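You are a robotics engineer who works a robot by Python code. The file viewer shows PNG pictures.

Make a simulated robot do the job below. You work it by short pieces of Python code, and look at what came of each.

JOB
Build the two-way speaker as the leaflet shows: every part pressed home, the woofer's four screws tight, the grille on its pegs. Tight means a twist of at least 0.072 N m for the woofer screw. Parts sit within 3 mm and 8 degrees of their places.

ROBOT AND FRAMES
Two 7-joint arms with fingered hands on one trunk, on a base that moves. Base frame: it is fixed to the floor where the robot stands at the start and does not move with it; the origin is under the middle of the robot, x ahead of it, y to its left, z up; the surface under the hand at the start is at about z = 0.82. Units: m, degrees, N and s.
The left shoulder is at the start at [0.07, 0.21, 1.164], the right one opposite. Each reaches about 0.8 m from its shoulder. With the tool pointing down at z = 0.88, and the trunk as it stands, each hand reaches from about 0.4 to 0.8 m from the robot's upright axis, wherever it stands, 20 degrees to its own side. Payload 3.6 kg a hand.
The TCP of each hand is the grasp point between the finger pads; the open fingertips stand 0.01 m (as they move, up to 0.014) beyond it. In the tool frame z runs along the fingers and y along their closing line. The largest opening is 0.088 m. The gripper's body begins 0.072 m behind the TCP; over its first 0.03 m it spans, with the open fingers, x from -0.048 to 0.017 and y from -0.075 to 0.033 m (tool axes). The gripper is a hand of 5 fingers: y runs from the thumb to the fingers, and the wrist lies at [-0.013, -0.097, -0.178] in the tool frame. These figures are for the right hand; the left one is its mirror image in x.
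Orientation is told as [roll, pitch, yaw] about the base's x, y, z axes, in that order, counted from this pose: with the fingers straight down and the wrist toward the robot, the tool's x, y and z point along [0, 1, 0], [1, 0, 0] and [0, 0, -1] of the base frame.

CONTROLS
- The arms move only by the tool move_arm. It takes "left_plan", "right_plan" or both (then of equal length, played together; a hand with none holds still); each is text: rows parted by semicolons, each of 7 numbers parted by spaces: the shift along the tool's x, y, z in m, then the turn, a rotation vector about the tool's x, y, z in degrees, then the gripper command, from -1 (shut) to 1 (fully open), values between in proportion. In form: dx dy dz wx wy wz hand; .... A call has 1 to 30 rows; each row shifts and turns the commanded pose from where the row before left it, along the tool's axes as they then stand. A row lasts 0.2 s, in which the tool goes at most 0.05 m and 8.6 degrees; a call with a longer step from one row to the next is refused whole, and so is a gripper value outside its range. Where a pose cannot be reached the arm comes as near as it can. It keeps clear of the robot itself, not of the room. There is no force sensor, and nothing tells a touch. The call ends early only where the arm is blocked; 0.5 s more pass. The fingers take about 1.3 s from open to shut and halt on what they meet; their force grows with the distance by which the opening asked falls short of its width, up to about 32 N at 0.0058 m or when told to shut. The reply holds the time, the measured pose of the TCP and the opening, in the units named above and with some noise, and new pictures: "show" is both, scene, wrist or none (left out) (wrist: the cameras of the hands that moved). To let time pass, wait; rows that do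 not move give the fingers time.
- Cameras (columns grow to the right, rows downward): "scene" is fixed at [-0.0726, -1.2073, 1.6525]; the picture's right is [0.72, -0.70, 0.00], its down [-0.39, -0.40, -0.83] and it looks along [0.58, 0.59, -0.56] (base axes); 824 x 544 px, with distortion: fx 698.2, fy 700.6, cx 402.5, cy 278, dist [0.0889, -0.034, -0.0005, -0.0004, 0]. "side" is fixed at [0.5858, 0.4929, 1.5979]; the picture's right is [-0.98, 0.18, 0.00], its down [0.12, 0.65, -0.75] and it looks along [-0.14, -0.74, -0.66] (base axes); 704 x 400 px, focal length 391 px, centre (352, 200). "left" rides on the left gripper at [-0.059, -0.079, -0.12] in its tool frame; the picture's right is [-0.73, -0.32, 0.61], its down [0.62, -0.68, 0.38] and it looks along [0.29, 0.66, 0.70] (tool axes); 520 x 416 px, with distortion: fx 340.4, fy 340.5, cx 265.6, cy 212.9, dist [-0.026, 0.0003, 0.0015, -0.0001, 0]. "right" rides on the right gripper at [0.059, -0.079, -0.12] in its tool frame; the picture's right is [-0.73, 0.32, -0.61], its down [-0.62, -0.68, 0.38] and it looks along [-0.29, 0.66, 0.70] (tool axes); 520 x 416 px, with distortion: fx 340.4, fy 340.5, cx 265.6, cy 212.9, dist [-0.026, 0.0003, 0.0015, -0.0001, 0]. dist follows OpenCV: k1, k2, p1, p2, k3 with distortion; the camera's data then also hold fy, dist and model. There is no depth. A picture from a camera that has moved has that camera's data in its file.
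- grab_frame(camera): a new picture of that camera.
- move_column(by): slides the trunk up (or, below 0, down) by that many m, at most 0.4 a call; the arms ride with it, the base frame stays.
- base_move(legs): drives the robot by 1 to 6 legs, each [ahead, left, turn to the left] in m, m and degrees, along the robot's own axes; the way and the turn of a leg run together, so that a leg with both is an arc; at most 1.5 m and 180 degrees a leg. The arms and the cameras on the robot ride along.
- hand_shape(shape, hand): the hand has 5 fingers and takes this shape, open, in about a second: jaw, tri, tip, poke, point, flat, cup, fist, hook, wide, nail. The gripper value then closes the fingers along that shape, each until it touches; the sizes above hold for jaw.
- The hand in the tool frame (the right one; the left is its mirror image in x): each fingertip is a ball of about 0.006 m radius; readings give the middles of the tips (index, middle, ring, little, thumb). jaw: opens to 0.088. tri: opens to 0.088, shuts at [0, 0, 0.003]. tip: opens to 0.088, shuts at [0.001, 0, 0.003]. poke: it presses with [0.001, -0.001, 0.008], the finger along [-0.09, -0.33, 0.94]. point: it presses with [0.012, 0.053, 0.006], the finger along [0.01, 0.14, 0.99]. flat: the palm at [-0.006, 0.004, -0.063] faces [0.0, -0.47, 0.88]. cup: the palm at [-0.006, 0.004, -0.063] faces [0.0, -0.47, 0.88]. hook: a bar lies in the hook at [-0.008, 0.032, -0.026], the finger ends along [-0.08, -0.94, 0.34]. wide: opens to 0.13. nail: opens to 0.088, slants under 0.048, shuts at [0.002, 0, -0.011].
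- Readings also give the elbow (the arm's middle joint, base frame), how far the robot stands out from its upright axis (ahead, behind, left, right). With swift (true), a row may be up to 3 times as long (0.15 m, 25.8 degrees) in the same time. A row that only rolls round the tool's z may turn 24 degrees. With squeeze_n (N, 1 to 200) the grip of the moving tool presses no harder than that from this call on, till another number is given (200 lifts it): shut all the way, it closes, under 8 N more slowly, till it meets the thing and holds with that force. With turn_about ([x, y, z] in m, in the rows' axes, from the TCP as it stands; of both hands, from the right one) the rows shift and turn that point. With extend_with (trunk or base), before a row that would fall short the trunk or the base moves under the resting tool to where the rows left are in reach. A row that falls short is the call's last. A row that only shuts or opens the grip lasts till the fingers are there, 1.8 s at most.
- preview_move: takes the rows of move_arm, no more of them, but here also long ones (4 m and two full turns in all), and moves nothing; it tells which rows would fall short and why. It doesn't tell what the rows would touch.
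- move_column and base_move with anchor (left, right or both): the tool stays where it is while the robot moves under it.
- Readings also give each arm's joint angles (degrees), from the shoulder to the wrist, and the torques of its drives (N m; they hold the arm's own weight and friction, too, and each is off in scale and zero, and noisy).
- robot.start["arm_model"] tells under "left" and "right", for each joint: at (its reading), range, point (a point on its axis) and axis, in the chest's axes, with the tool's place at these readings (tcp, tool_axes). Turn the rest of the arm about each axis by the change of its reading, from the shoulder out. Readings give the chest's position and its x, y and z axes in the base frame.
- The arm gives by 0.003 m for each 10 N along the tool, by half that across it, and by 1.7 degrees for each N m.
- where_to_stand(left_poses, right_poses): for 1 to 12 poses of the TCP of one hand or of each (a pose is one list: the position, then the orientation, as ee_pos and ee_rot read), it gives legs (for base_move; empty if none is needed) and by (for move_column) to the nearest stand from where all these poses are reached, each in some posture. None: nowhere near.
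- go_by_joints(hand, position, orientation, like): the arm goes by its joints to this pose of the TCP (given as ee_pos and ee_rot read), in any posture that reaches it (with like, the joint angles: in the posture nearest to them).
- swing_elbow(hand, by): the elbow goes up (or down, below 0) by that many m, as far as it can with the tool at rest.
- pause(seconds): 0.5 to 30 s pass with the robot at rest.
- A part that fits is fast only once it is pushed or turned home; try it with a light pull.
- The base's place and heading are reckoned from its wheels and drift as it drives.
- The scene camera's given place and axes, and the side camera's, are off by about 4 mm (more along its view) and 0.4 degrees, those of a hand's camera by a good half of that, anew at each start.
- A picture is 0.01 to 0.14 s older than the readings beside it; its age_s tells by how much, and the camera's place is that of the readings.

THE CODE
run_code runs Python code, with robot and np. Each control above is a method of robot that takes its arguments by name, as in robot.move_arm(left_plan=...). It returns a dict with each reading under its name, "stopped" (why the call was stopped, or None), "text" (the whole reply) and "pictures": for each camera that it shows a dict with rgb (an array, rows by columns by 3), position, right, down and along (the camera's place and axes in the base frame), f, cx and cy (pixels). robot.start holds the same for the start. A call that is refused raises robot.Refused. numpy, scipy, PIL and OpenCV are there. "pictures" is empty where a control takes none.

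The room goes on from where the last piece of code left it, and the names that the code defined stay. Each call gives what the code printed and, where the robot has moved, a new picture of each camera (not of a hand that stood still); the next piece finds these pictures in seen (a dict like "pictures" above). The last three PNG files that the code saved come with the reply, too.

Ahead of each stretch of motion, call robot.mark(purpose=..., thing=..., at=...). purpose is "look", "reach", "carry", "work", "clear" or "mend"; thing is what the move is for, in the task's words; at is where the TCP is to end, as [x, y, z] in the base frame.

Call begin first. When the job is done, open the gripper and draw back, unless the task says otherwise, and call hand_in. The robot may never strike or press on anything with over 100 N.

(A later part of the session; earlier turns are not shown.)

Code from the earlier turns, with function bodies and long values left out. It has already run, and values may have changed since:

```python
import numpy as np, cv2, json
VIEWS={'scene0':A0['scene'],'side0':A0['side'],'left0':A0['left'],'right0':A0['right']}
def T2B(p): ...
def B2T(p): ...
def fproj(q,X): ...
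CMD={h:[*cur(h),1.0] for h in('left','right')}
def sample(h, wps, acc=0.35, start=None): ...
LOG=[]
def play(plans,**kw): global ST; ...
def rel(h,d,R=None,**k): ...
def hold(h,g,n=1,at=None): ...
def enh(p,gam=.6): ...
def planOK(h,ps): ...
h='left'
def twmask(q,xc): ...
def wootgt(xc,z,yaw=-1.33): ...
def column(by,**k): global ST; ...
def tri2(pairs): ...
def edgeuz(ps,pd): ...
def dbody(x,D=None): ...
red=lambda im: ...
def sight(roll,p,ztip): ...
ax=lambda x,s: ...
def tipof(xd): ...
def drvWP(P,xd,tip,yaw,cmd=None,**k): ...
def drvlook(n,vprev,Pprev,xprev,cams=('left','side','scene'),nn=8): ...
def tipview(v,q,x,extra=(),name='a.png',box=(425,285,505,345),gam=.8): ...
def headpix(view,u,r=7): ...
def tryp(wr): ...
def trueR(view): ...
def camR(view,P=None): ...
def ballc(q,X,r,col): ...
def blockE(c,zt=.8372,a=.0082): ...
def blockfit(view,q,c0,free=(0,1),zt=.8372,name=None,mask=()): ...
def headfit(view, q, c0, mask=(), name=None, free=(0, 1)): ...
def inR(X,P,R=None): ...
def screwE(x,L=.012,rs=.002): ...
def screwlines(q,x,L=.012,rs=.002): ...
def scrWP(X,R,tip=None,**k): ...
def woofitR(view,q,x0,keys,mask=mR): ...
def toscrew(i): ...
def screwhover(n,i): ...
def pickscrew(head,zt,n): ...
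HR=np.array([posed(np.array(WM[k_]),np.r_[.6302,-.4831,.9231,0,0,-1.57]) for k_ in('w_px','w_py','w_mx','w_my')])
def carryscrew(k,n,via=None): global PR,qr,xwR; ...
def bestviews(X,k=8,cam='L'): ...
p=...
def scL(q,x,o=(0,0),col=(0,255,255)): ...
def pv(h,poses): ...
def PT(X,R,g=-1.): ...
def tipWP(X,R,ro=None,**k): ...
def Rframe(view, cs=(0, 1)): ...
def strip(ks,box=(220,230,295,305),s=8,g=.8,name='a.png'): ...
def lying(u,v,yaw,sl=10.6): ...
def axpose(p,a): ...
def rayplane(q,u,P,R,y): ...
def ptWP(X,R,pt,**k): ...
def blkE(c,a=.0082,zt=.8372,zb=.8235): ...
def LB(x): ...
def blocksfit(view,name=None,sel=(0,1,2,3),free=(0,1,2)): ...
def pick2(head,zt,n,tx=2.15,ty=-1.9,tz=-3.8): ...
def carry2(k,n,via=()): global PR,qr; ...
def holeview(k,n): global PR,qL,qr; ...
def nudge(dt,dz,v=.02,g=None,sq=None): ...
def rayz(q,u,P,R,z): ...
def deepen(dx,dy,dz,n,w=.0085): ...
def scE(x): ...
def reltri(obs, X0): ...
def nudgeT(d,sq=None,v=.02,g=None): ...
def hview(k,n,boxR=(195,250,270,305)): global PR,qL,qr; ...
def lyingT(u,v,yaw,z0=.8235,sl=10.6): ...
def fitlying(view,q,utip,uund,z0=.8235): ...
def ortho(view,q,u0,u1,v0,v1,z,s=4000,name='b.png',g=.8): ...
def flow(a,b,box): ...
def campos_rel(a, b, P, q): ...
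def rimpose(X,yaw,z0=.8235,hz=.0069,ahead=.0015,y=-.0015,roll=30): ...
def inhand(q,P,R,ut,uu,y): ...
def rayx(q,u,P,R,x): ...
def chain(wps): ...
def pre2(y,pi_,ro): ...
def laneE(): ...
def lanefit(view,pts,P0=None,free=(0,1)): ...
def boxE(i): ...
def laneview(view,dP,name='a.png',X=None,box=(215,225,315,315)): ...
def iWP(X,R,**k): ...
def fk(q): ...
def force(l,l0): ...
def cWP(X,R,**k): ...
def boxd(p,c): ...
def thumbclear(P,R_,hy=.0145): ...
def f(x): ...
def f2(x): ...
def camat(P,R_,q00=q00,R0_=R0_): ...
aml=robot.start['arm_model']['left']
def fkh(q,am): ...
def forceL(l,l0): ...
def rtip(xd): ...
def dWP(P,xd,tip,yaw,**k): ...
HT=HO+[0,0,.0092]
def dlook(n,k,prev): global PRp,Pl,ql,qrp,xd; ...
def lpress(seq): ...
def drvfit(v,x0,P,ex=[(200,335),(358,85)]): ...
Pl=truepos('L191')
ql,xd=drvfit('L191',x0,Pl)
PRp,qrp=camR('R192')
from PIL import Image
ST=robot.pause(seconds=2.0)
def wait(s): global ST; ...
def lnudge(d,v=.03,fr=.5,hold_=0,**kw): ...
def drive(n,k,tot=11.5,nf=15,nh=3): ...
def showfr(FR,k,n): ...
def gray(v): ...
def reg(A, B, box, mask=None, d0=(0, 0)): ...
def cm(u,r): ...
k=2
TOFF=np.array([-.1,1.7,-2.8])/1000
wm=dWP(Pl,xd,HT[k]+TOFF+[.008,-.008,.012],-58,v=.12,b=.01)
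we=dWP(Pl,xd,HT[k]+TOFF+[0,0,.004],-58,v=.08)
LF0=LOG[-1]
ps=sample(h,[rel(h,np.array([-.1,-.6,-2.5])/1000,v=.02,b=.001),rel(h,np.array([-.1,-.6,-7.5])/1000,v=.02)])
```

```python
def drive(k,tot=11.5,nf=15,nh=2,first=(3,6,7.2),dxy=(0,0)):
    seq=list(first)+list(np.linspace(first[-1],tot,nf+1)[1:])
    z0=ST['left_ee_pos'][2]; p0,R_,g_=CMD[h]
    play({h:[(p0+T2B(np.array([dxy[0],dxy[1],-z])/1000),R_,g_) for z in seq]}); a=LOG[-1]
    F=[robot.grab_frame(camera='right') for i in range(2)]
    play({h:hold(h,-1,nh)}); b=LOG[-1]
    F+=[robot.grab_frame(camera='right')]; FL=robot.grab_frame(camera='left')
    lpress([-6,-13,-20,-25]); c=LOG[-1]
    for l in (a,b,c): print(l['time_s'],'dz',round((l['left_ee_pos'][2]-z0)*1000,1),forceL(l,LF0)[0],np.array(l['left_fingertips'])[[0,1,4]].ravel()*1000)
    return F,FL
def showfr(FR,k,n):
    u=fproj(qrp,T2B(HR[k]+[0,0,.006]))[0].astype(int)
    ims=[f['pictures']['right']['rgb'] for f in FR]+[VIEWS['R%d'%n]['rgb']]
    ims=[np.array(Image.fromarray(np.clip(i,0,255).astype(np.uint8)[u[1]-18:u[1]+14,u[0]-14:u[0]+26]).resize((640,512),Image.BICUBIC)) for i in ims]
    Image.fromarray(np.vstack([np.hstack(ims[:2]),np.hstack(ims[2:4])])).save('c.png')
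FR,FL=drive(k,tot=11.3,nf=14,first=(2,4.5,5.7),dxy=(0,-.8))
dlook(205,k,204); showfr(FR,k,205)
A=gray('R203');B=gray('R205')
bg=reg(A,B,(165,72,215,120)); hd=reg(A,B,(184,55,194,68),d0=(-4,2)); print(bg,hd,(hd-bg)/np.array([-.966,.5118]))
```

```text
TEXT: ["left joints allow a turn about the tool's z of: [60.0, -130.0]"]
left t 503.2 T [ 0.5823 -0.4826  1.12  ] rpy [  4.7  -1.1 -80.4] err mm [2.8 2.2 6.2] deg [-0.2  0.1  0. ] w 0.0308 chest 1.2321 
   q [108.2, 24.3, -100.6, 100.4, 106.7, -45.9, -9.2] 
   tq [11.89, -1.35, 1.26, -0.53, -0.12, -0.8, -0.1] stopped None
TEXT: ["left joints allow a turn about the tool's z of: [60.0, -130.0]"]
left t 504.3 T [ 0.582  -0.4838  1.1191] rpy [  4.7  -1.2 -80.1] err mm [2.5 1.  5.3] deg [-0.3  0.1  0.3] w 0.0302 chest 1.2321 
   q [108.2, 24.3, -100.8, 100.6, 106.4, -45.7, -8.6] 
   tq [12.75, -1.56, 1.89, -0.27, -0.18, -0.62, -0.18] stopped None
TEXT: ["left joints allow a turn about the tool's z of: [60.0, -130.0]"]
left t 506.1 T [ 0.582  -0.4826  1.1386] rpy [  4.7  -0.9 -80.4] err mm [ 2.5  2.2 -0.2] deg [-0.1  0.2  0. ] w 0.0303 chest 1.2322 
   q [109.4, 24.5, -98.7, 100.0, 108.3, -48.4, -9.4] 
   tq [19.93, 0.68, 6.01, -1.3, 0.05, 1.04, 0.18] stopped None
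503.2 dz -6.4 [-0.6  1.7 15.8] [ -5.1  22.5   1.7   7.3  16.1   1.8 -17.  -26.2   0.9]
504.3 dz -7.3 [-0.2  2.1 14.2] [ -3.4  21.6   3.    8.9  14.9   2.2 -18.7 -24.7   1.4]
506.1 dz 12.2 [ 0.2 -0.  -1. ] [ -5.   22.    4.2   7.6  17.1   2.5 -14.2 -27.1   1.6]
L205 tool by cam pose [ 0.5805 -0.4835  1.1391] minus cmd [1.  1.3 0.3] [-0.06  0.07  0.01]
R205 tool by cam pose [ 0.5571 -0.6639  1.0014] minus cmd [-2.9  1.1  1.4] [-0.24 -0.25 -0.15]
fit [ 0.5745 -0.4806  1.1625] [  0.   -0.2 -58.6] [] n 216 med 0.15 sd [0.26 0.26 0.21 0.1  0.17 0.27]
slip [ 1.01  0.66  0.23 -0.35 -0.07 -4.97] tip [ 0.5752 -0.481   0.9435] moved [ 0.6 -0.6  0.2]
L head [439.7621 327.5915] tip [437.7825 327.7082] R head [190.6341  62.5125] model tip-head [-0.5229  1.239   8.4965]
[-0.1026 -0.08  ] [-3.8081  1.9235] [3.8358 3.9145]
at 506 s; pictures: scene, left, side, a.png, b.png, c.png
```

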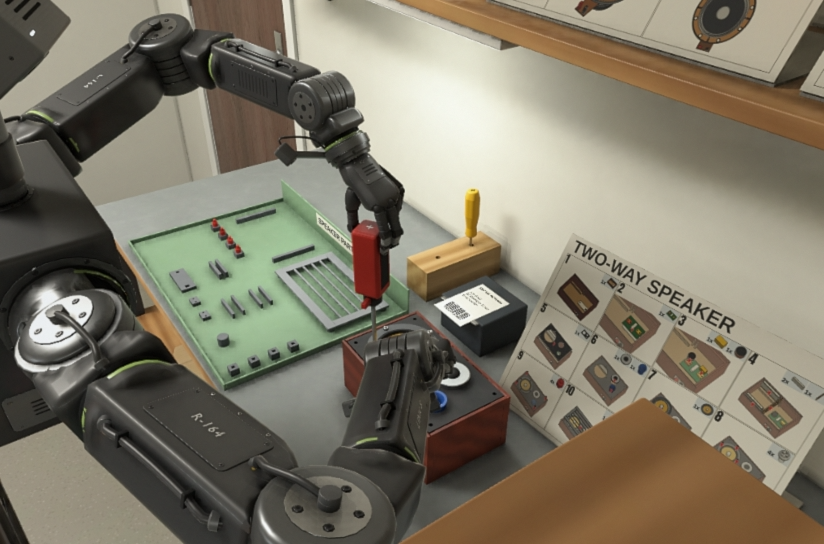

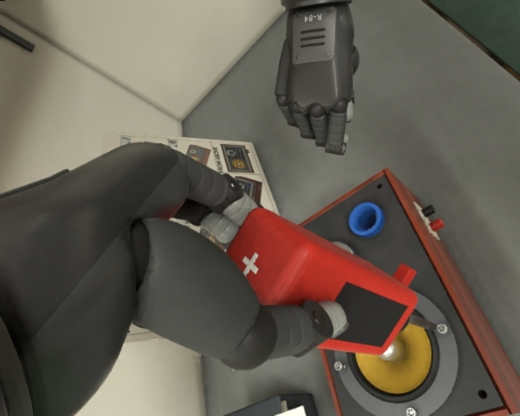

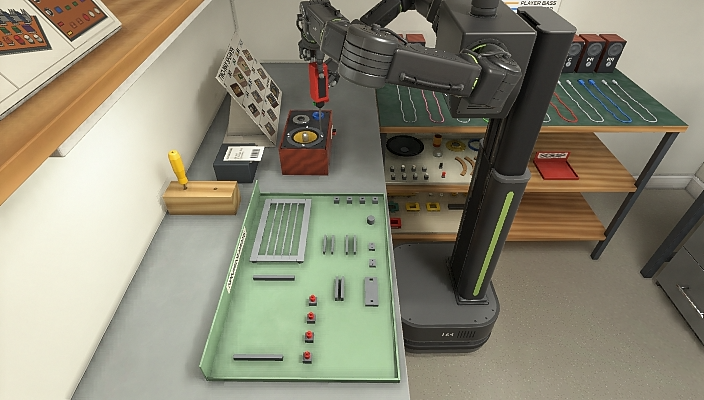

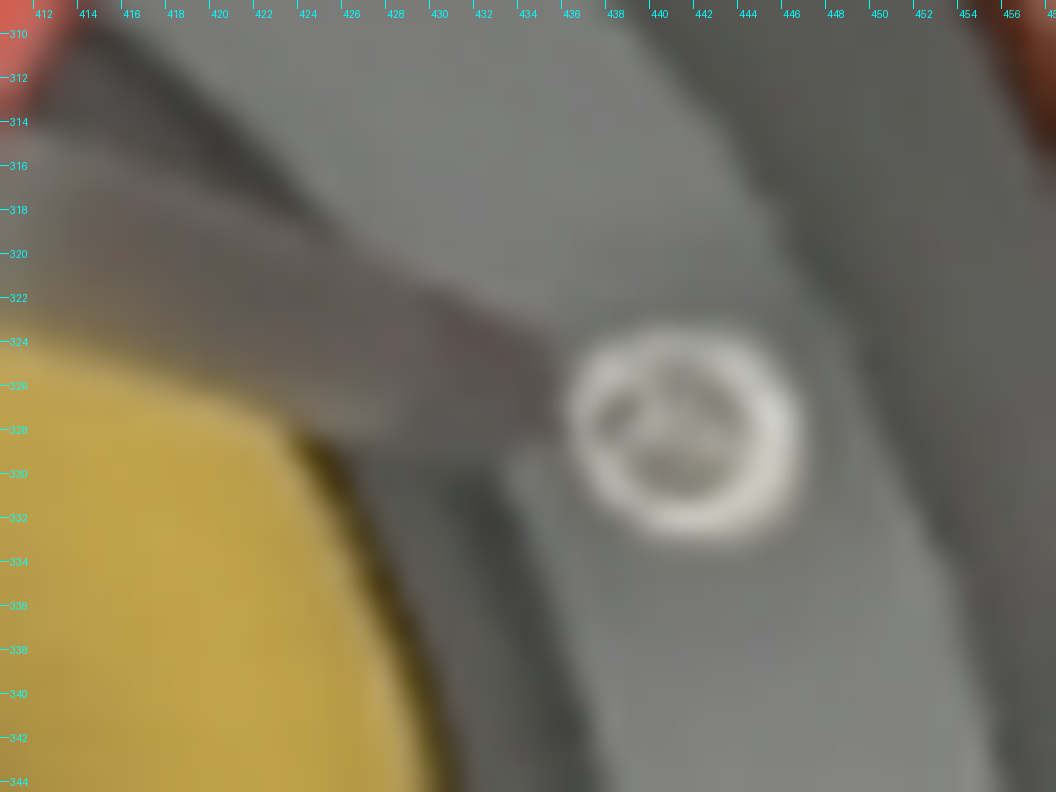

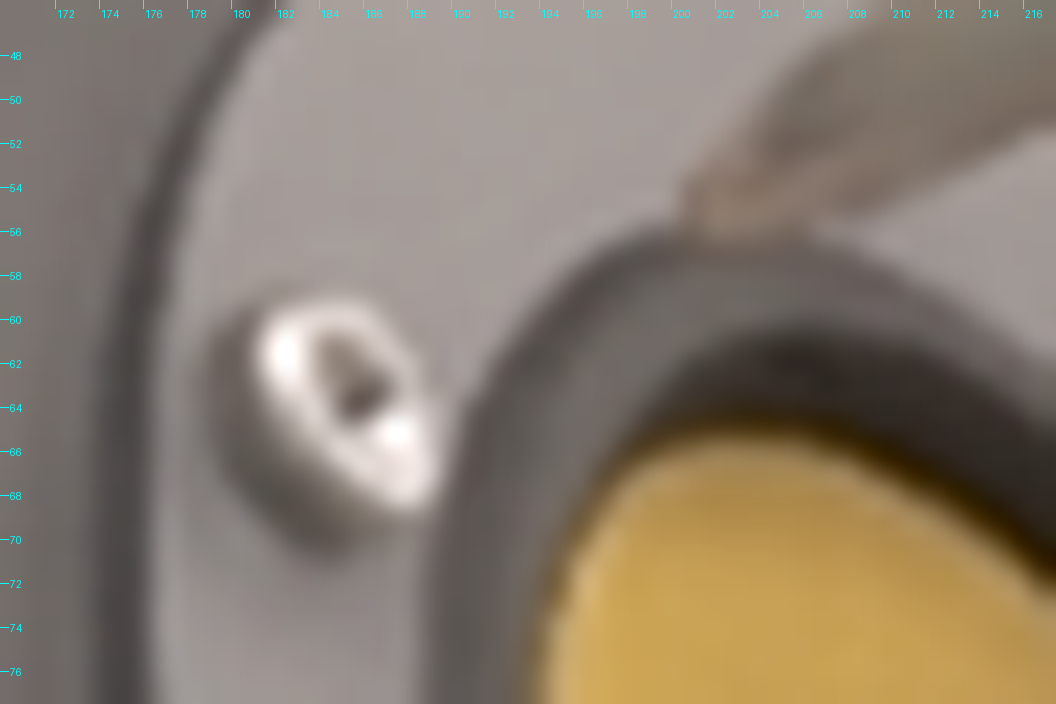

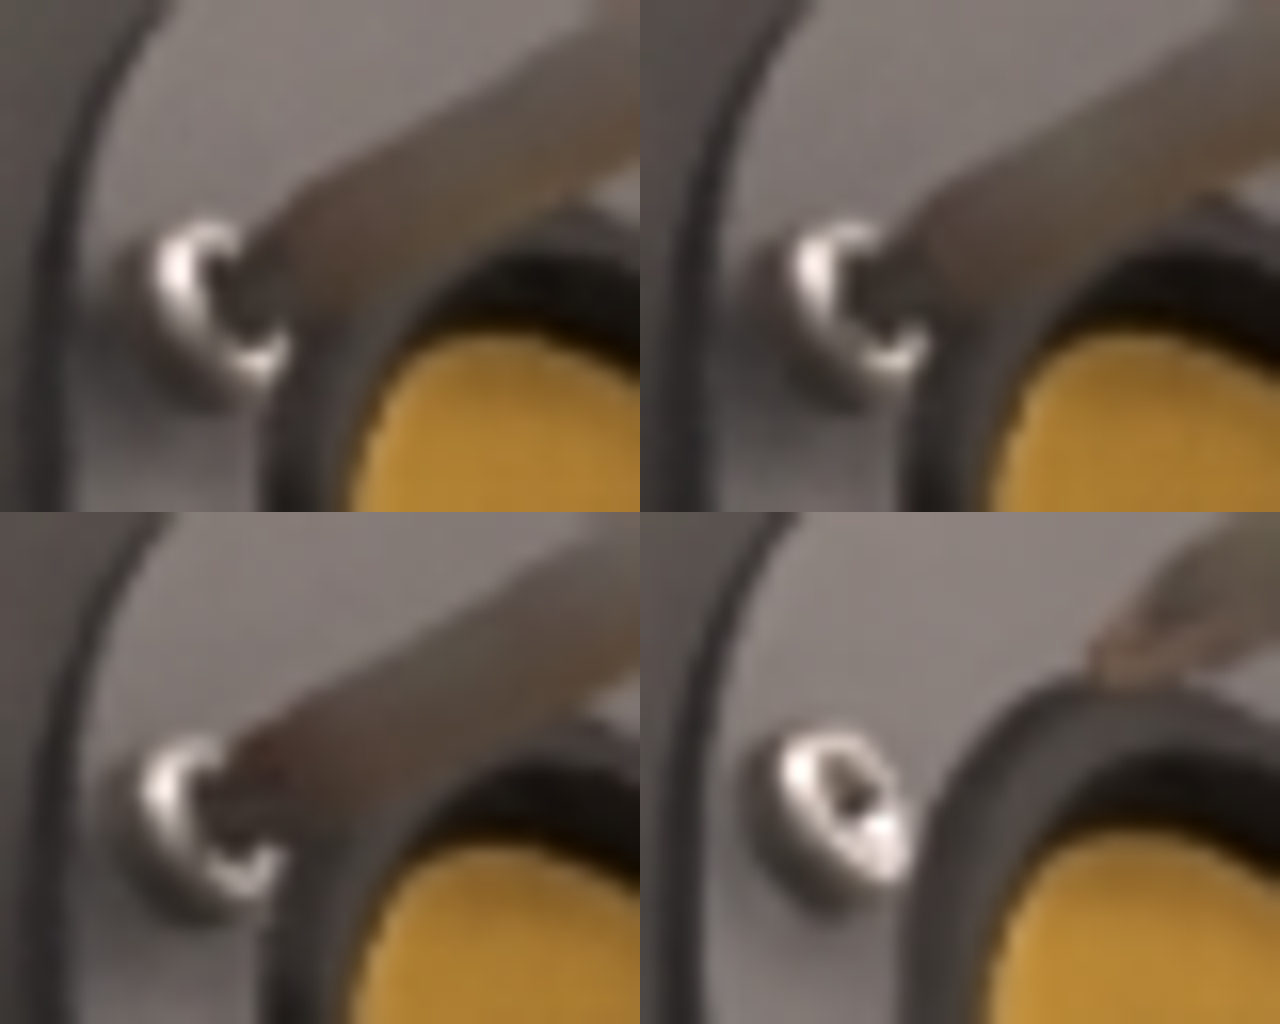

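```python
B=gray('R205')
for f in FR:
    p=f['pictures']['right']; A=p['rgb'].astype(np.float32).mean(2); A/=np.median(A)
    bg=reg(B,A,(165,76,215,120)); hd=reg(B,A,(180,57,184,65),d0=(.5,-.2)); print(f['time_s'],p['age_s'],bg,hd,(hd-bg)/np.array([.966,-.5118]),np.array(f['left_fingertips'])[4]*1000,f['left_joint torques'],f['left_ee_pos'])
print(FL['time_s'],np.array(FL['left_fingertips'])[4]*1000,FL['left_joint torques'],FL['left_ee_pos'])
p=dict(VIEWS['L205']); p['rgb']=FL['pictures']['left']['rgb'].astype(float); VIEWS['tmp']=p
qq,xx_=drvfit('tmp',xd,Pl); print(xx_)
```

```text
Traceback (most recent call last):
  File "code400", line 4, in <module>
    bg=reg(B,A,(165,76,215,120)); hd=reg(B,A,(180,57,184,65),d0=(.5,-.2)); print(f['time_s'],p['age_s'],bg,hd,(hd-bg)/np.array([.966,-.5118]),np.array(f['left_fingertips'])[4]*1000,f['left_joint torques'],f['left_ee_pos'])
                                                                                 ~^^^^^^^^^^
KeyError: 'time_s'
at 506 s; pictures: none, as the robot has not moved
```

```python
print(FR[0].keys(),FR[0]['text'])
for f in FR:
    p=f['pictures']['right']; A=p['rgb'].astype(np.float32).mean(2); A/=np.median(A)
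    bg=reg(B,A,(165,76,215,120)); hd=reg(B,A,(180,57,184,65),d0=(.5,-.2)); print(f['text'][:40],p['age_s'],bg,hd,(hd-bg)/np.array([.966,-.5118]))
p=dict(VIEWS['L205']); p['rgb']=FL['pictures']['left']['rgb'].astype(float); VIEWS['tmp']=p
qq,xx_=drvfit('tmp',xd,Pl); print(xx_)
```

```text
dict_keys(['stopped', 'text', 'taken', 'pictures']) taken
taken 0.044 [0.1693 0.5298] [0.9844 0.5488] [ 0.8438 -0.0371]
taken 0.041 [0.2018 0.4797] [0.836  0.4534] [0.6566 0.0515]
taken 0.041 [0.2049 0.5442] [0.1646 0.9024] [-0.0417 -0.6998]
fit [ 0.573  -0.4816  1.1639] [  0.6  -0.3 -51.5] [] n 222 med 0.1 sd [0.18 0.24 0.19 0.11 0.12 0.15]
[  0.573   -0.4816   1.1639   0.5689  -0.3258 -51.5091]
at 506 s; pictures: none, as the robot has not moved
```

```python
k=0
wm=dWP(Pl,xd,[.625,-.483,.951],-58,v=.14,b=.03); wm2=dWP(Pl,xd,HT[k]+TOFF+[-.004,0,.013],-58,v=.14,b=.006); we=dWP(Pl,xd,HT[k]+TOFF+[-.001,0,.004],-58,v=.08)
ps=sample(h,[wm,wm2,we]); print(len(ps),B2T(we['p']))
if planOK(h,ps):
    robot.mark(purpose='carry',thing='power driver to the fourth woofer screw',at=list(we['p']))
    play({h:ps}); print(np.array(ST['left_fingertips'])[[0,1,4]]*1000); dlook(206,k,205)
```

```text
7 [ 0.6856 -0.4875  1.1319]
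TEXT: ["left joints allow a turn about the tool's z of: [30.0, -130.0]"]
left t 507.9 T [ 0.6869 -0.4857  1.1313] rpy [  4.6  -0.9 -80. ] err mm [ 1.3  1.8 -0.6] deg [-0.2  0.1 -0.2] w 0.0298 chest 1.2319 
   q [101.9, 14.1, -94.7, 69.0, 115.9, -56.8, -31.4] 
   tq [22.91, 1.11, 5.44, -0.8, 0.27, 0.93, 0.18] stopped None
[[ -5.   22.    4.2]
 [  8.7  16.4   2.7]
 [-18.2 -26.4   0.7]]
L206 tool by cam pose [ 0.6878 -0.4863  1.1327] minus cmd [2.2 1.2 0.8] [-0.19  0.04 -0.1 ]
R206 tool by cam pose [ 0.5572 -0.6638  1.0013] minus cmd [-2.8  1.2  1.3] [-0.26 -0.25 -0.14]
fit [ 0.6791 -0.4842  1.1557] [  0.4  -0.2 -52.6] [] n 224 med 0.09 sd [0.17 0.22 0.18 0.1  0.12 0.15]
slip [-1.51 -0.53 -0.05  0.42 -0.25  5.42] tip [ 0.6806 -0.4833  0.9367] moved [ 0.   0.4 -0. ]
L head [436.2044 326.612 ] tip [438.0391 328.2599] R head [258.8273 133.2855] model tip-head [-1.0548  1.9323  1.2265]
at 508 s; pictures: scene, left, side, a.png, b.png
```

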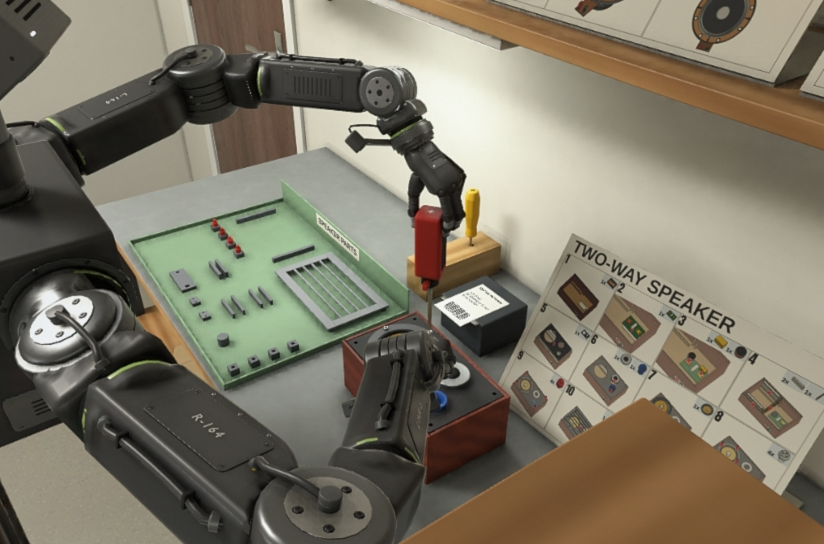

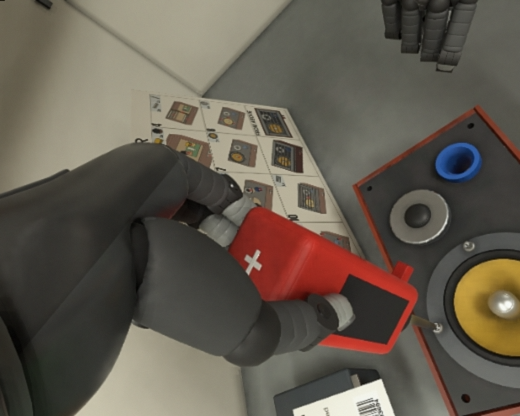

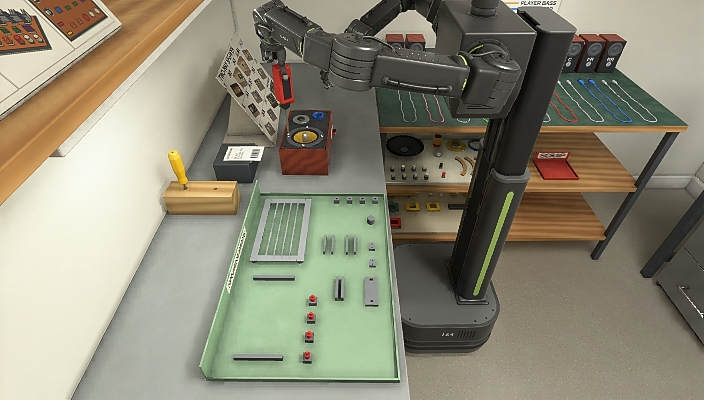

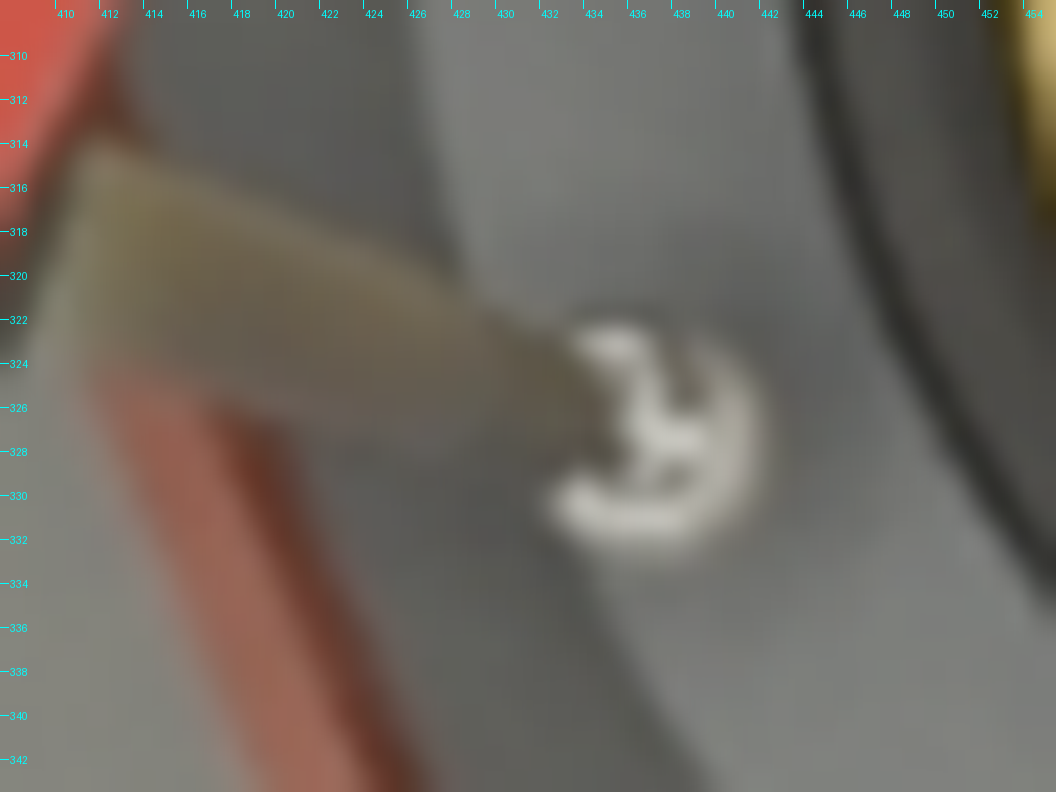

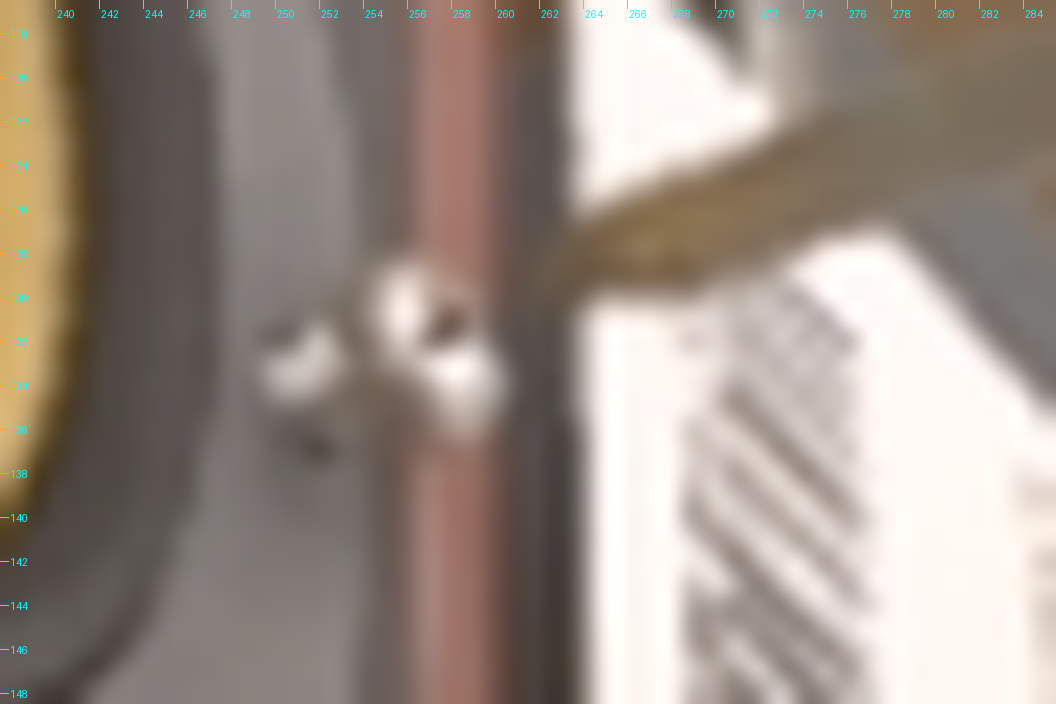

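```python
d,res=reltri([(ql,(436.8,327.2),(435.0,327.3)),(qrp,(257.9,131.6),(261.6,129.6))],HT[k]); print(d,res)
robot.mark(purpose='work',thing='drive the fourth woofer screw',at=list(CMD[h][0]+[0,0,-.02]))
LF0=LOG[-1]
dd=np.array([-d[0]*.8,-d[1]*.8-.3,0])
ps=sample(h,[rel(h,(dd+[0,0,-2.5])/1000,v=.02,b=.001),rel(h,(dd+[0,0,-d[2]-3])/1000,v=.02)]); play({h:ps})
print(forceL(LOG[-1],LF0),np.array(ST['left_fingertips'])[[0,1,4]]*1000)
dlook(207,k,206)
```

```text
[0.1264 0.5912 4.5816] [0.1848 0.0526 0.1714 0.2069]
TEXT: ["left joints allow a turn about the tool's z of: [30.0, -130.0]"]
left t 509.0 T [ 0.6871 -0.4866  1.1254] rpy [  4.7  -0.9 -80. ] err mm [1.6 1.7 1. ] deg [-0.1 -0.  -0.2] w 0.0299 chest 1.232 
   q [101.2, 14.0, -94.9, 69.4, 115.2, -56.0, -31.2] 
   tq [20.66, 0.02, 4.89, -1.04, 0.24, 0.53, 0.07] stopped None
(array([-0. ,  1.2,  3.7]), array([-0.37, -0.3 ,  0.63, -0.73, -0.  , -0.24, -0.11])) [[ -5.   22.    4.2]
 [  8.6  14.2   2.2]
 [-18.2 -26.4   0.7]]
L207 tool by cam pose [ 0.6852 -0.4869  1.1252] minus cmd [-0.3  1.4  0.9] [-0.06  0.02 -0.1 ]
R207 tool by cam pose [ 0.5568 -0.6639  1.0013] minus cmd [-3.2  1.1  1.3] [-0.24 -0.27 -0.15]
fit [ 0.6777 -0.485   1.1492] [  0.6  -0.5 -52.3] [] n 223 med 0.1 sd [0.17 0.22 0.18 0.1  0.12 0.16]
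slip [-0.16 -0.03  0.21  0.2  -0.21  0.27] tip [ 0.6803 -0.4837  0.9302] moved [0.9 0.3 0.2]
L head [432.5901 327.158 ] tip [437.1202 328.9852] R head [258.9141 133.3407] model tip-head [-1.3763  1.4865 -5.2637]
at 509 s; pictures: scene, left, side, a.png, b.png
```

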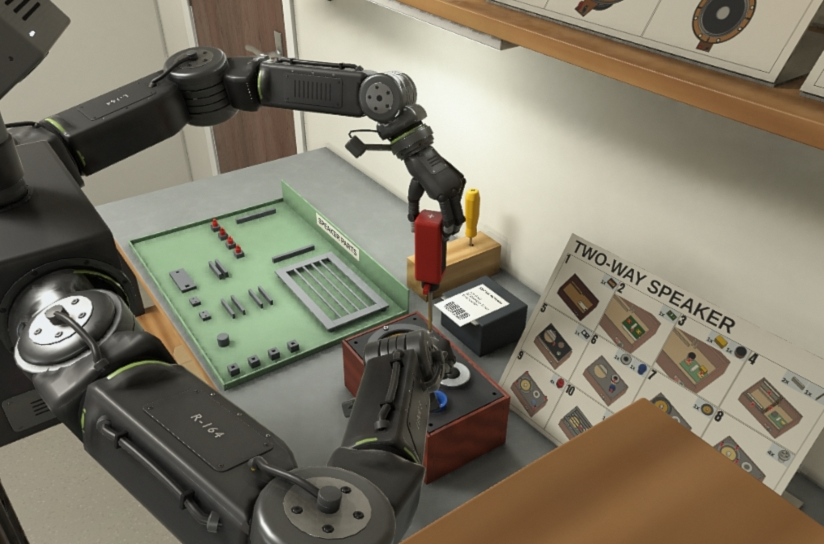

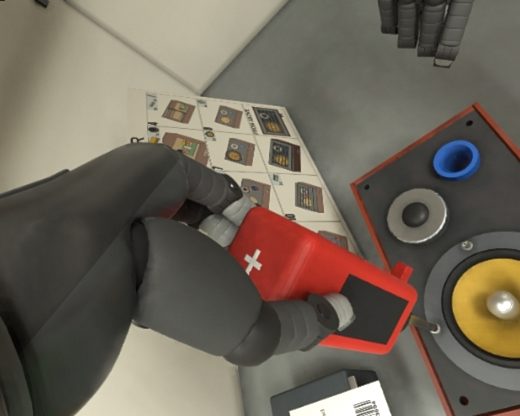

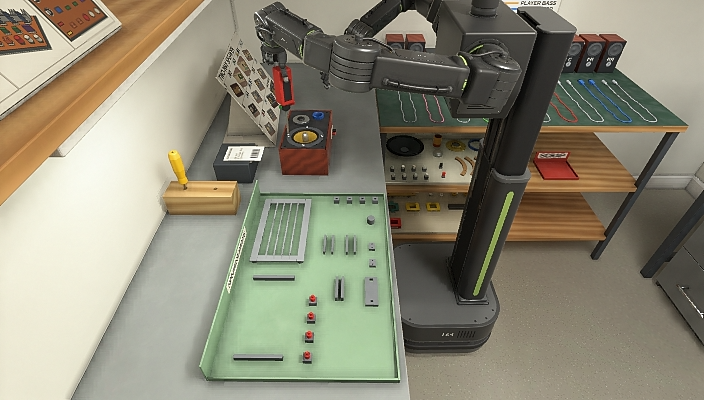

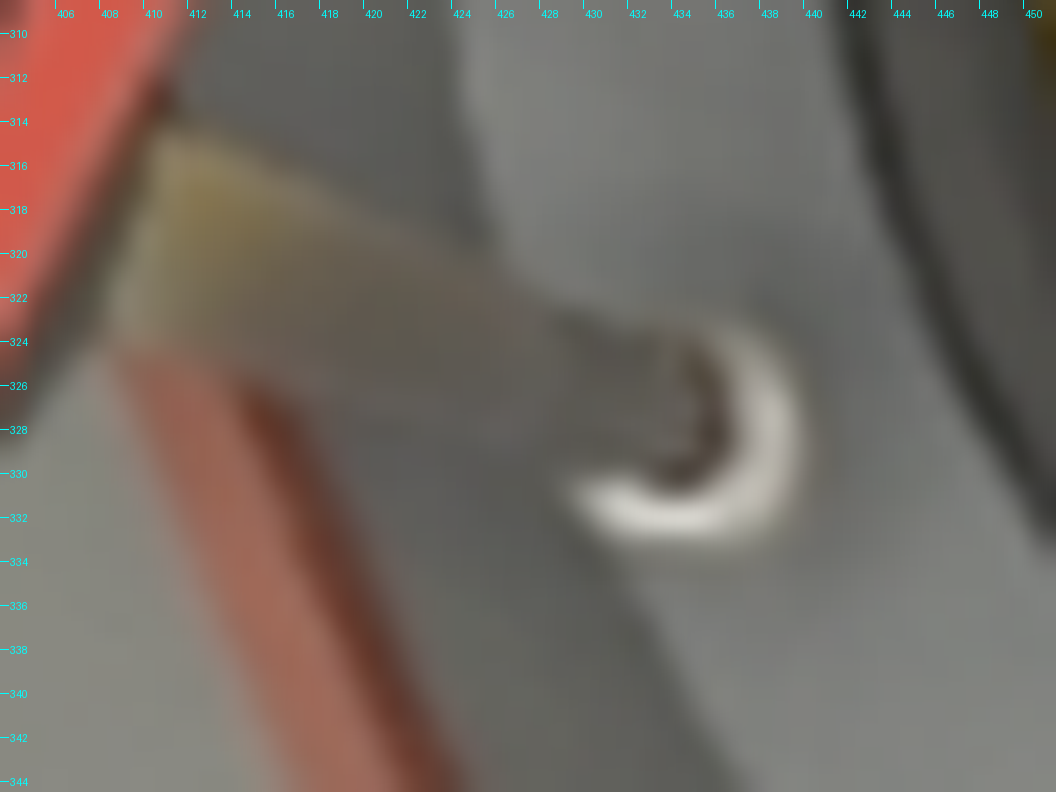

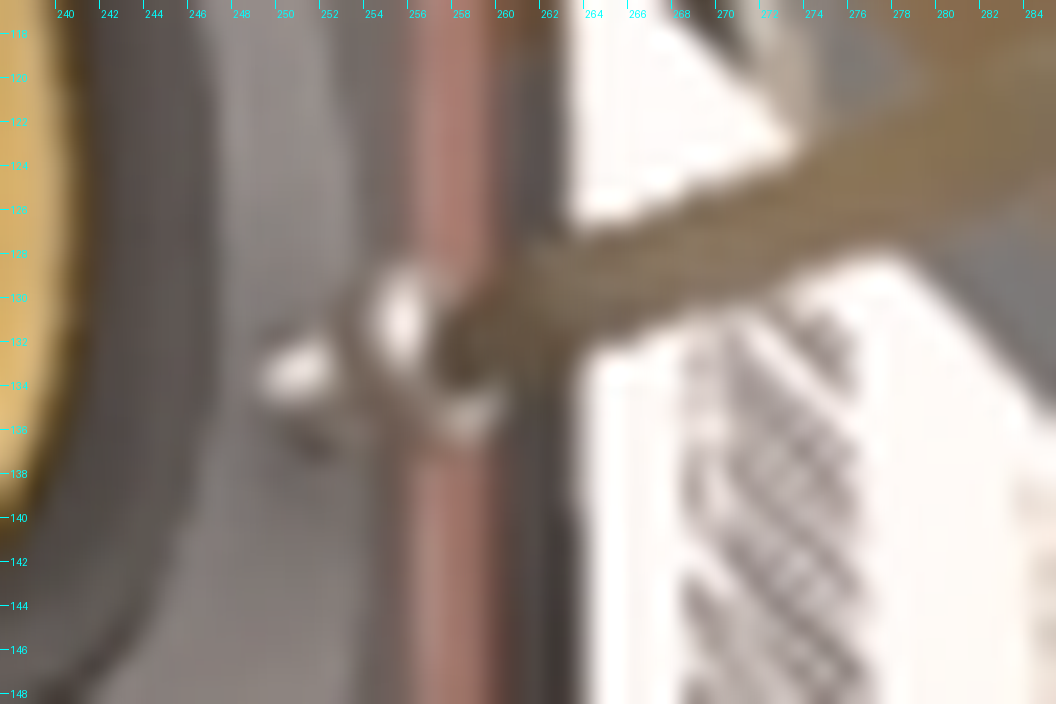

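```python
FR,FL=drive(k,tot=12.5,nf=17,nh=3,first=(3,6,7.5))
dlook(208,k,207); showfr(FR,k,208)
B=gray('R208')
for f in FR:
    p=f['pictures']['right']; A=p['rgb'].astype(np.float32).mean(2); A/=np.median(A)
    bg=reg(B,A,(200,120,246,165)); hd=reg(B,A,(250,128,254,137),d0=(.3,-.1)); print(bg,hd,hd-bg)
A=gray('R206'); bg=reg(A,B,(200,120,246,165)); hd=reg(A,B,(254,128,260,136),d0=(-3,1)); print(bg,hd,(hd-bg)/(fproj(qrp,T2B(HT[0]-[0,0,.001]))[0]-fproj(qrp,T2B(HT[0]))[0]))
```

```text
TEXT: ["left joints allow a turn about the tool's z of: [30.0, -130.0]"]
left t 513.6 T [ 0.6874 -0.4864  1.1185] rpy [  4.4  -0.9 -79.6] err mm [1.9 1.9 6.6] deg [-0.2  0.3  0.2] w 0.0315 chest 1.2322 
   q [100.2, 13.7, -94.9, 68.8, 114.8, -55.7, -31.3] 
   tq [13.68, -1.54, 0.37, -0.21, -0.45, -0.58, -0.34] stopped None
TEXT: ["left joints allow a turn about the tool's z of: [30.0, -130.0]"]
left t 515.0 T [ 0.6876 -0.4867  1.1182] rpy [  4.4  -0.9 -79.6] err mm [2.1 1.6 6.3] deg [-0.2  0.3  0.2] w 0.0319 chest 1.2322 
   q [100.2, 13.7, -94.9, 68.9, 114.7, -55.6, -31.2] 
   tq [13.04, -0.63, 0.96, -0.39, -0.36, -0.58, -0.11] stopped None
TEXT: ["left joints allow a turn about the tool's z of: [30.0, -130.0]"]
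left t 516.4 T [ 0.6877 -0.4862  1.136 ] rpy [  4.5  -1.  -79.8] err mm [ 2.2  2.1 -0.9] deg [-0.3  0.1  0. ] w 0.031 chest 1.2328 
   q [102.2, 13.6, -94.8, 68.4, 116.3, -57.0, -31.6] 
   tq [23.27, 1.01, 5.82, -0.73, 0.29, 0.78, 0.18] stopped None
513.6 dz -6.9 [-0.6  2.8 17.3] [ -5.4  22.    2.9   7.5  17.5   2.6 -14.3 -27.1   1.6]
515.0 dz -7.2 [-0.6  2.  17.2] [ -5.4  22.    2.9   8.1  15.1   2.  -16.8 -26.7   2. ]
516.4 dz 10.6 [ 0.8 -0.4 -0.9] [ -6.5  21.4   2.6   6.3  16.9   3.4 -15.6 -27.    1.4]
L208 tool by cam pose [ 0.6881 -0.4872  1.1368] minus cmd [ 2.6  1.1 -0.1] [-0.13  0.03 -0.08]
R208 tool by cam pose [ 0.558  -0.6647  1.0017] minus cmd [-2.   0.3  1.7] [-0.22 -0.25 -0.15]
fit [ 0.6779 -0.4821  1.1638] [ -0.3  -2.3 -53. ] [] n 203 med 0.3 sd [0.21 0.28 0.23 0.14 0.15 0.18]
slip [-1.56  2.89  3.56 -0.92 -1.87 -0.72] tip [ 0.6851 -0.4869  0.945 ] moved [ 3.1 -3.2  3.7]
L head [438.8647 327.7694] tip [430.1341 325.9756] R head [258.8597 132.4667] model tip-head [ 3.4999 -1.8059  9.5284]
[0.1621 0.8437] [-0.0307  0.871 ] [-0.1928  0.0272]
[0.1464 0.729 ] [-0.0197  0.733 ] [-0.1661  0.004 ]
[0.0648 0.7343] [-0.0469  0.8273] [-0.1117  0.093 ]
[-0.1246 -0.0468] [-3.4325  1.075 ] [3.9995 3.737 ]
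at 516 s; pictures: scene, left, side, a.png, b.png, c.png
```

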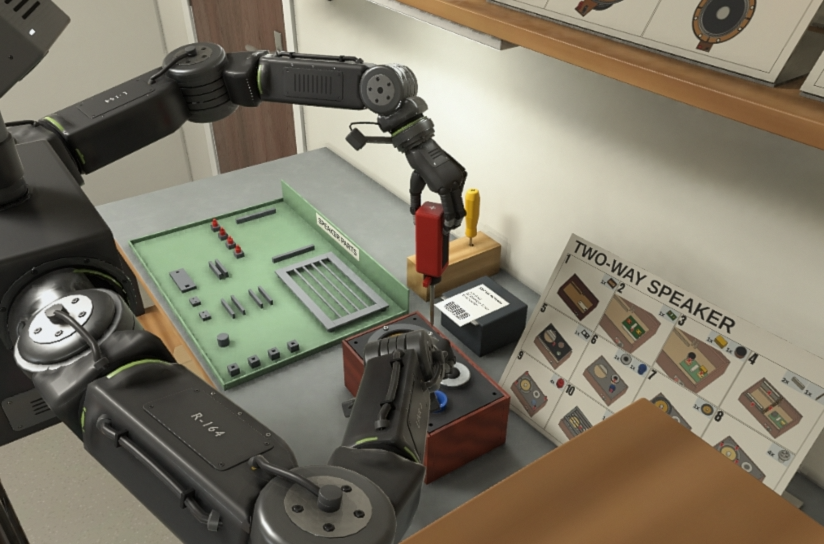

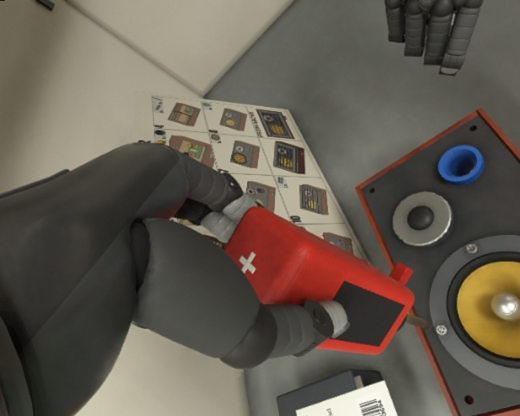

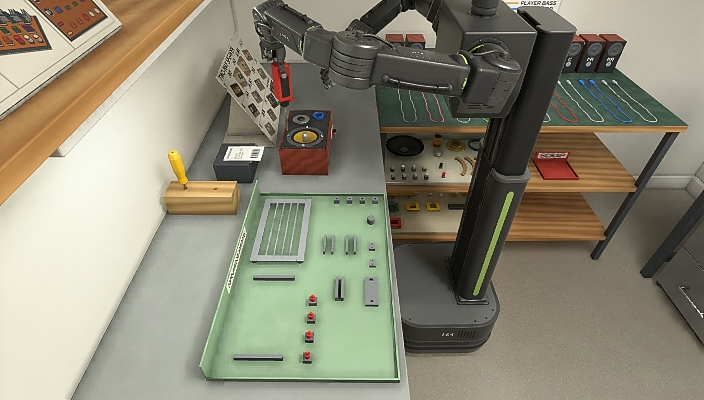

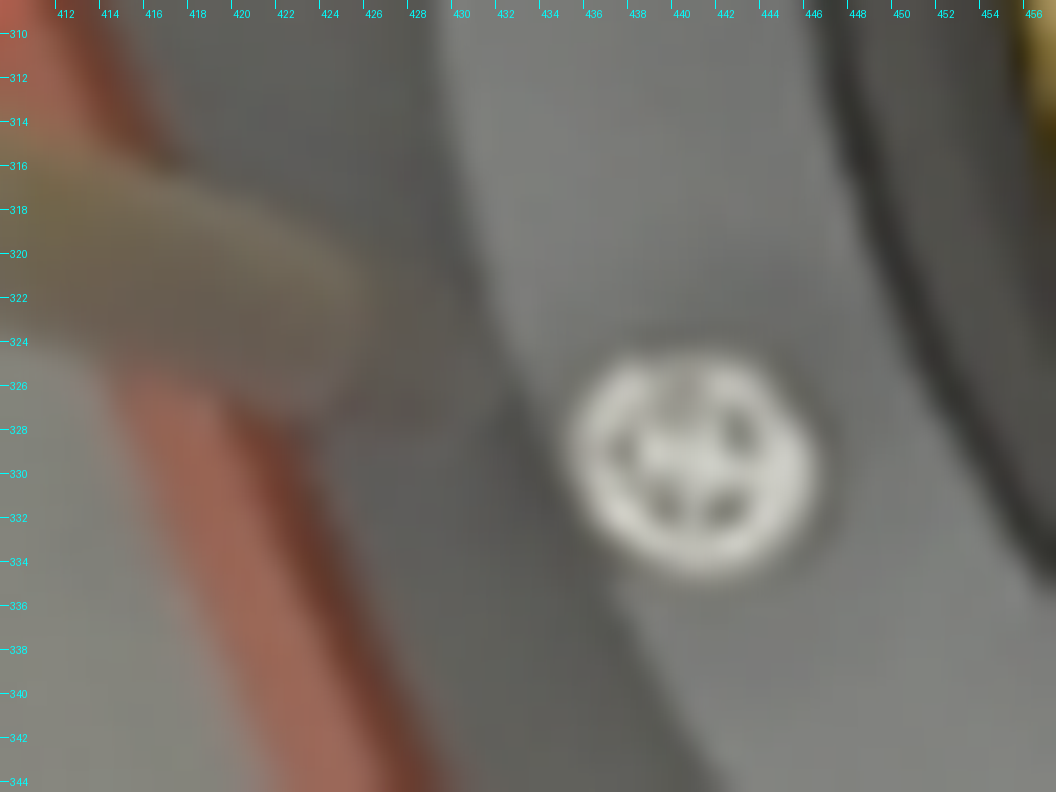

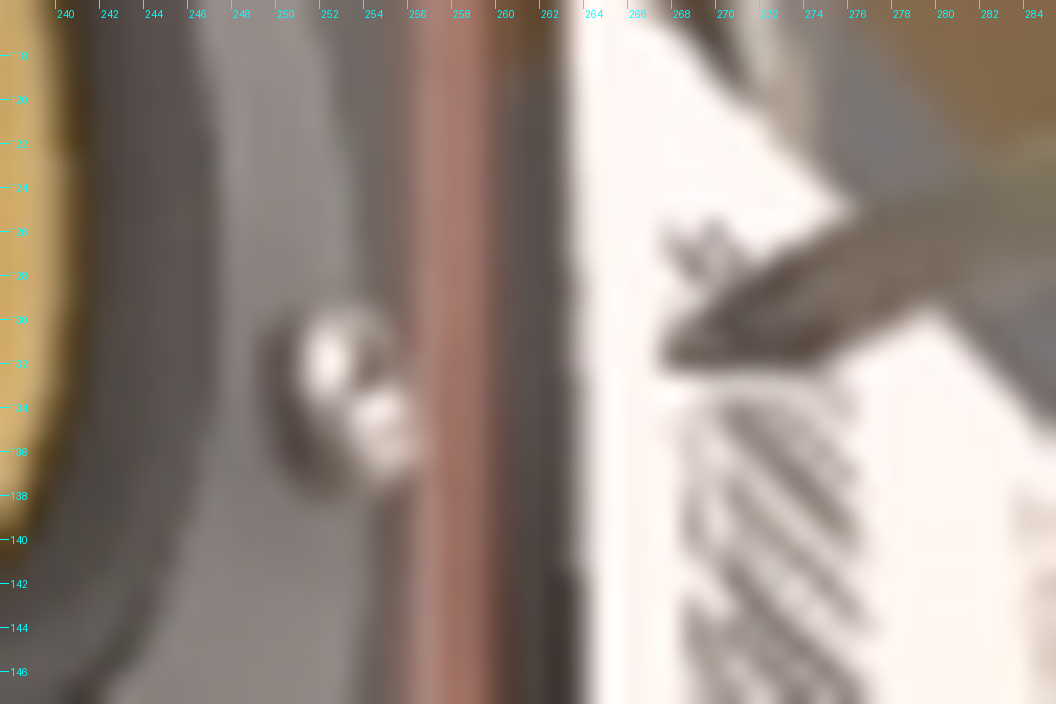

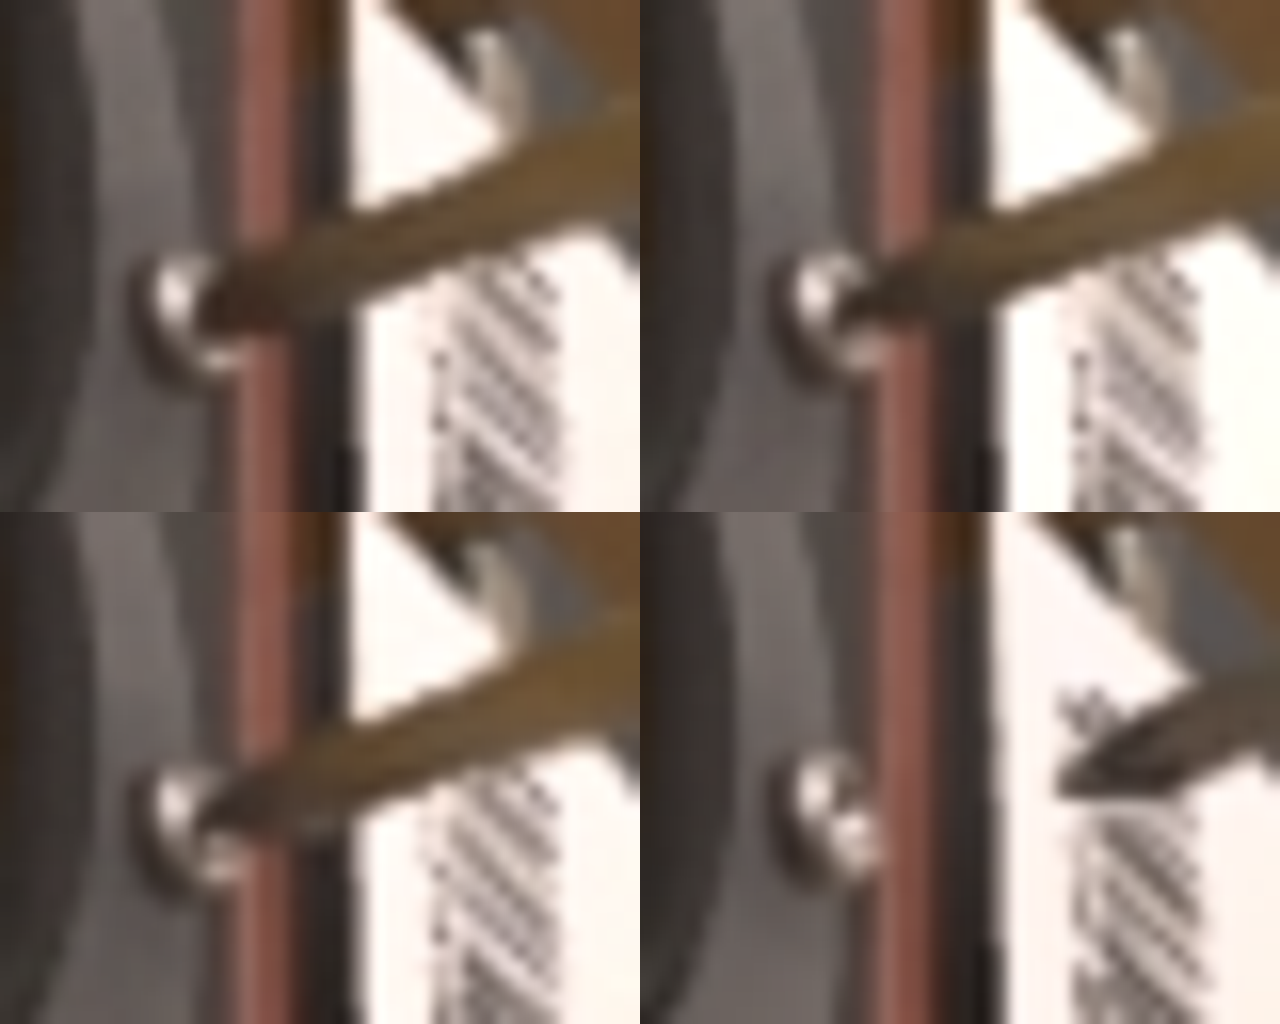

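```python
def wrenchL(l,l0,L=.2):
    A,Pn,tc=fkh(l['left_joint angles'],aml); Cx=np.array(l['chest axes']).T
    up=Cx.T@np.array([0,0,1.]); tip=tc-up*L
    J=np.array([np.r_[np.cross(A[j],tip-Pn[j]),A[j]@up] for j in range(7)])
    dt=np.array(l['left_joint torques'])-np.mean([x['left_joint torques'] for x in l0],0)
    w=1/np.array([.7,.6,.3,.3,.06,.06,.05]); s=np.linalg.lstsq(J*w[:,None],-dt*w,rcond=None)[0]; C=np.linalg.inv((J*w[:,None]).T@(J*w[:,None]))
    return B2T(Cx@s[:3]).round(1),round(s[3],3),np.sqrt(C[3,3]).round(3),(J@s+dt).round(2)
T_={l['time_s']:l for l in LOG}
for ts,refs in(((466.4,468.0,473.3),(465.7,479.9)),((490.4,494.4,495.6),(489.6,497.1)),((499.6,503.2,504.3),(498.7,506.1)),((509.0,513.6,515.0),(507.9,516.4))):
    for t in ts: print(t,wrenchL(T_[t],[T_[x] for x in refs]))
    print()
p=dict(VIEWS['L208']); p['rgb']=FL['pictures']['left']['rgb'].astype(float); VIEWS['tmp']=p
ims=[np.array(Image.fromarray(enh(VIEWS[v],.7)[305:345,405:455]).resize((700,560),Image.BICUBIC)) for v in('L207','tmp')]
Image.fromarray(np.hstack(ims)).save('a.png')
```

```text
466.4 (array([ 0.1, -0.3,  2. ]), np.float64(-0.016), np.float64(0.068), array([-0.81, -0.01,  0.21,  0.01, -0.01, -0.01,  0.  ]))
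468.0 (array([ 0.7, -1.3, 13.2]), np.float64(0.085), np.float64(0.069), array([-2.88, -1.48,  0.7 , -0.66, -0.01, -0.03, -0.  ]))
473.3 (array([-0. ,  0.2, 16. ]), np.float64(0.098), np.float64(0.069), array([-2.62, -0.89,  0.55, -0.77,  0.01, -0.03, -0.01]))

490.4 (array([ 0.2, -0.3,  1.5]), np.float64(0.067), np.float64(0.068), array([-0.89, -0.61,  0.21, -0.34,  0.  , -0.01, -0.  ]))
494.4 (array([ 0.2, -1.2, 11.6]), np.float64(0.209), np.float64(0.068), array([-1.67, -1.09,  0.48, -0.38, -0.02, -0.02,  0.  ]))
495.6 (array([ 0.2, -0.9, 10.7]), np.float64(0.305), np.float64(0.068), array([-2.45, -0.89,  0.53, -0.78,  0.01, -0.03, -0.01]))

499.6 (array([ 0.1, -0.4,  5. ]), np.float64(0.105), np.float64(0.07), array([-1.27, -1.05,  0.28, -0.48,  0.01, -0.02, -0.  ]))
503.2 (array([ 0.1, -1.3, 12.4]), np.float64(0.167), np.float64(0.07), array([-2.44, -1.25,  0.56, -0.58, -0.  , -0.03, -0.  ]))
504.3 (array([-0. , -1.2, 11.2]), np.float64(0.276), np.float64(0.07), array([-2.12, -1.46,  0.62, -0.23, -0.03, -0.03,  0.01]))

509.0 (array([ 0.2, -0. ,  2.6]), np.float64(0.14), np.float64(0.064), array([-1.08, -0.73,  0.23, -0.65,  0.01, -0.02, -0.01]))
513.6 (array([-0.3, -0.1, 15.2]), np.float64(0.489), np.float64(0.064), array([-1.76, -1.48,  0.5 , -0.84, -0.  , -0.03, -0.01]))
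515.0 (array([ 0. , -0.3, 14. ]), np.float64(0.252), np.float64(0.064), array([-2.88, -0.88,  0.8 , -0.79, -0.01, -0.03, -0.01]))
at 516 s; pictures: a.png
```

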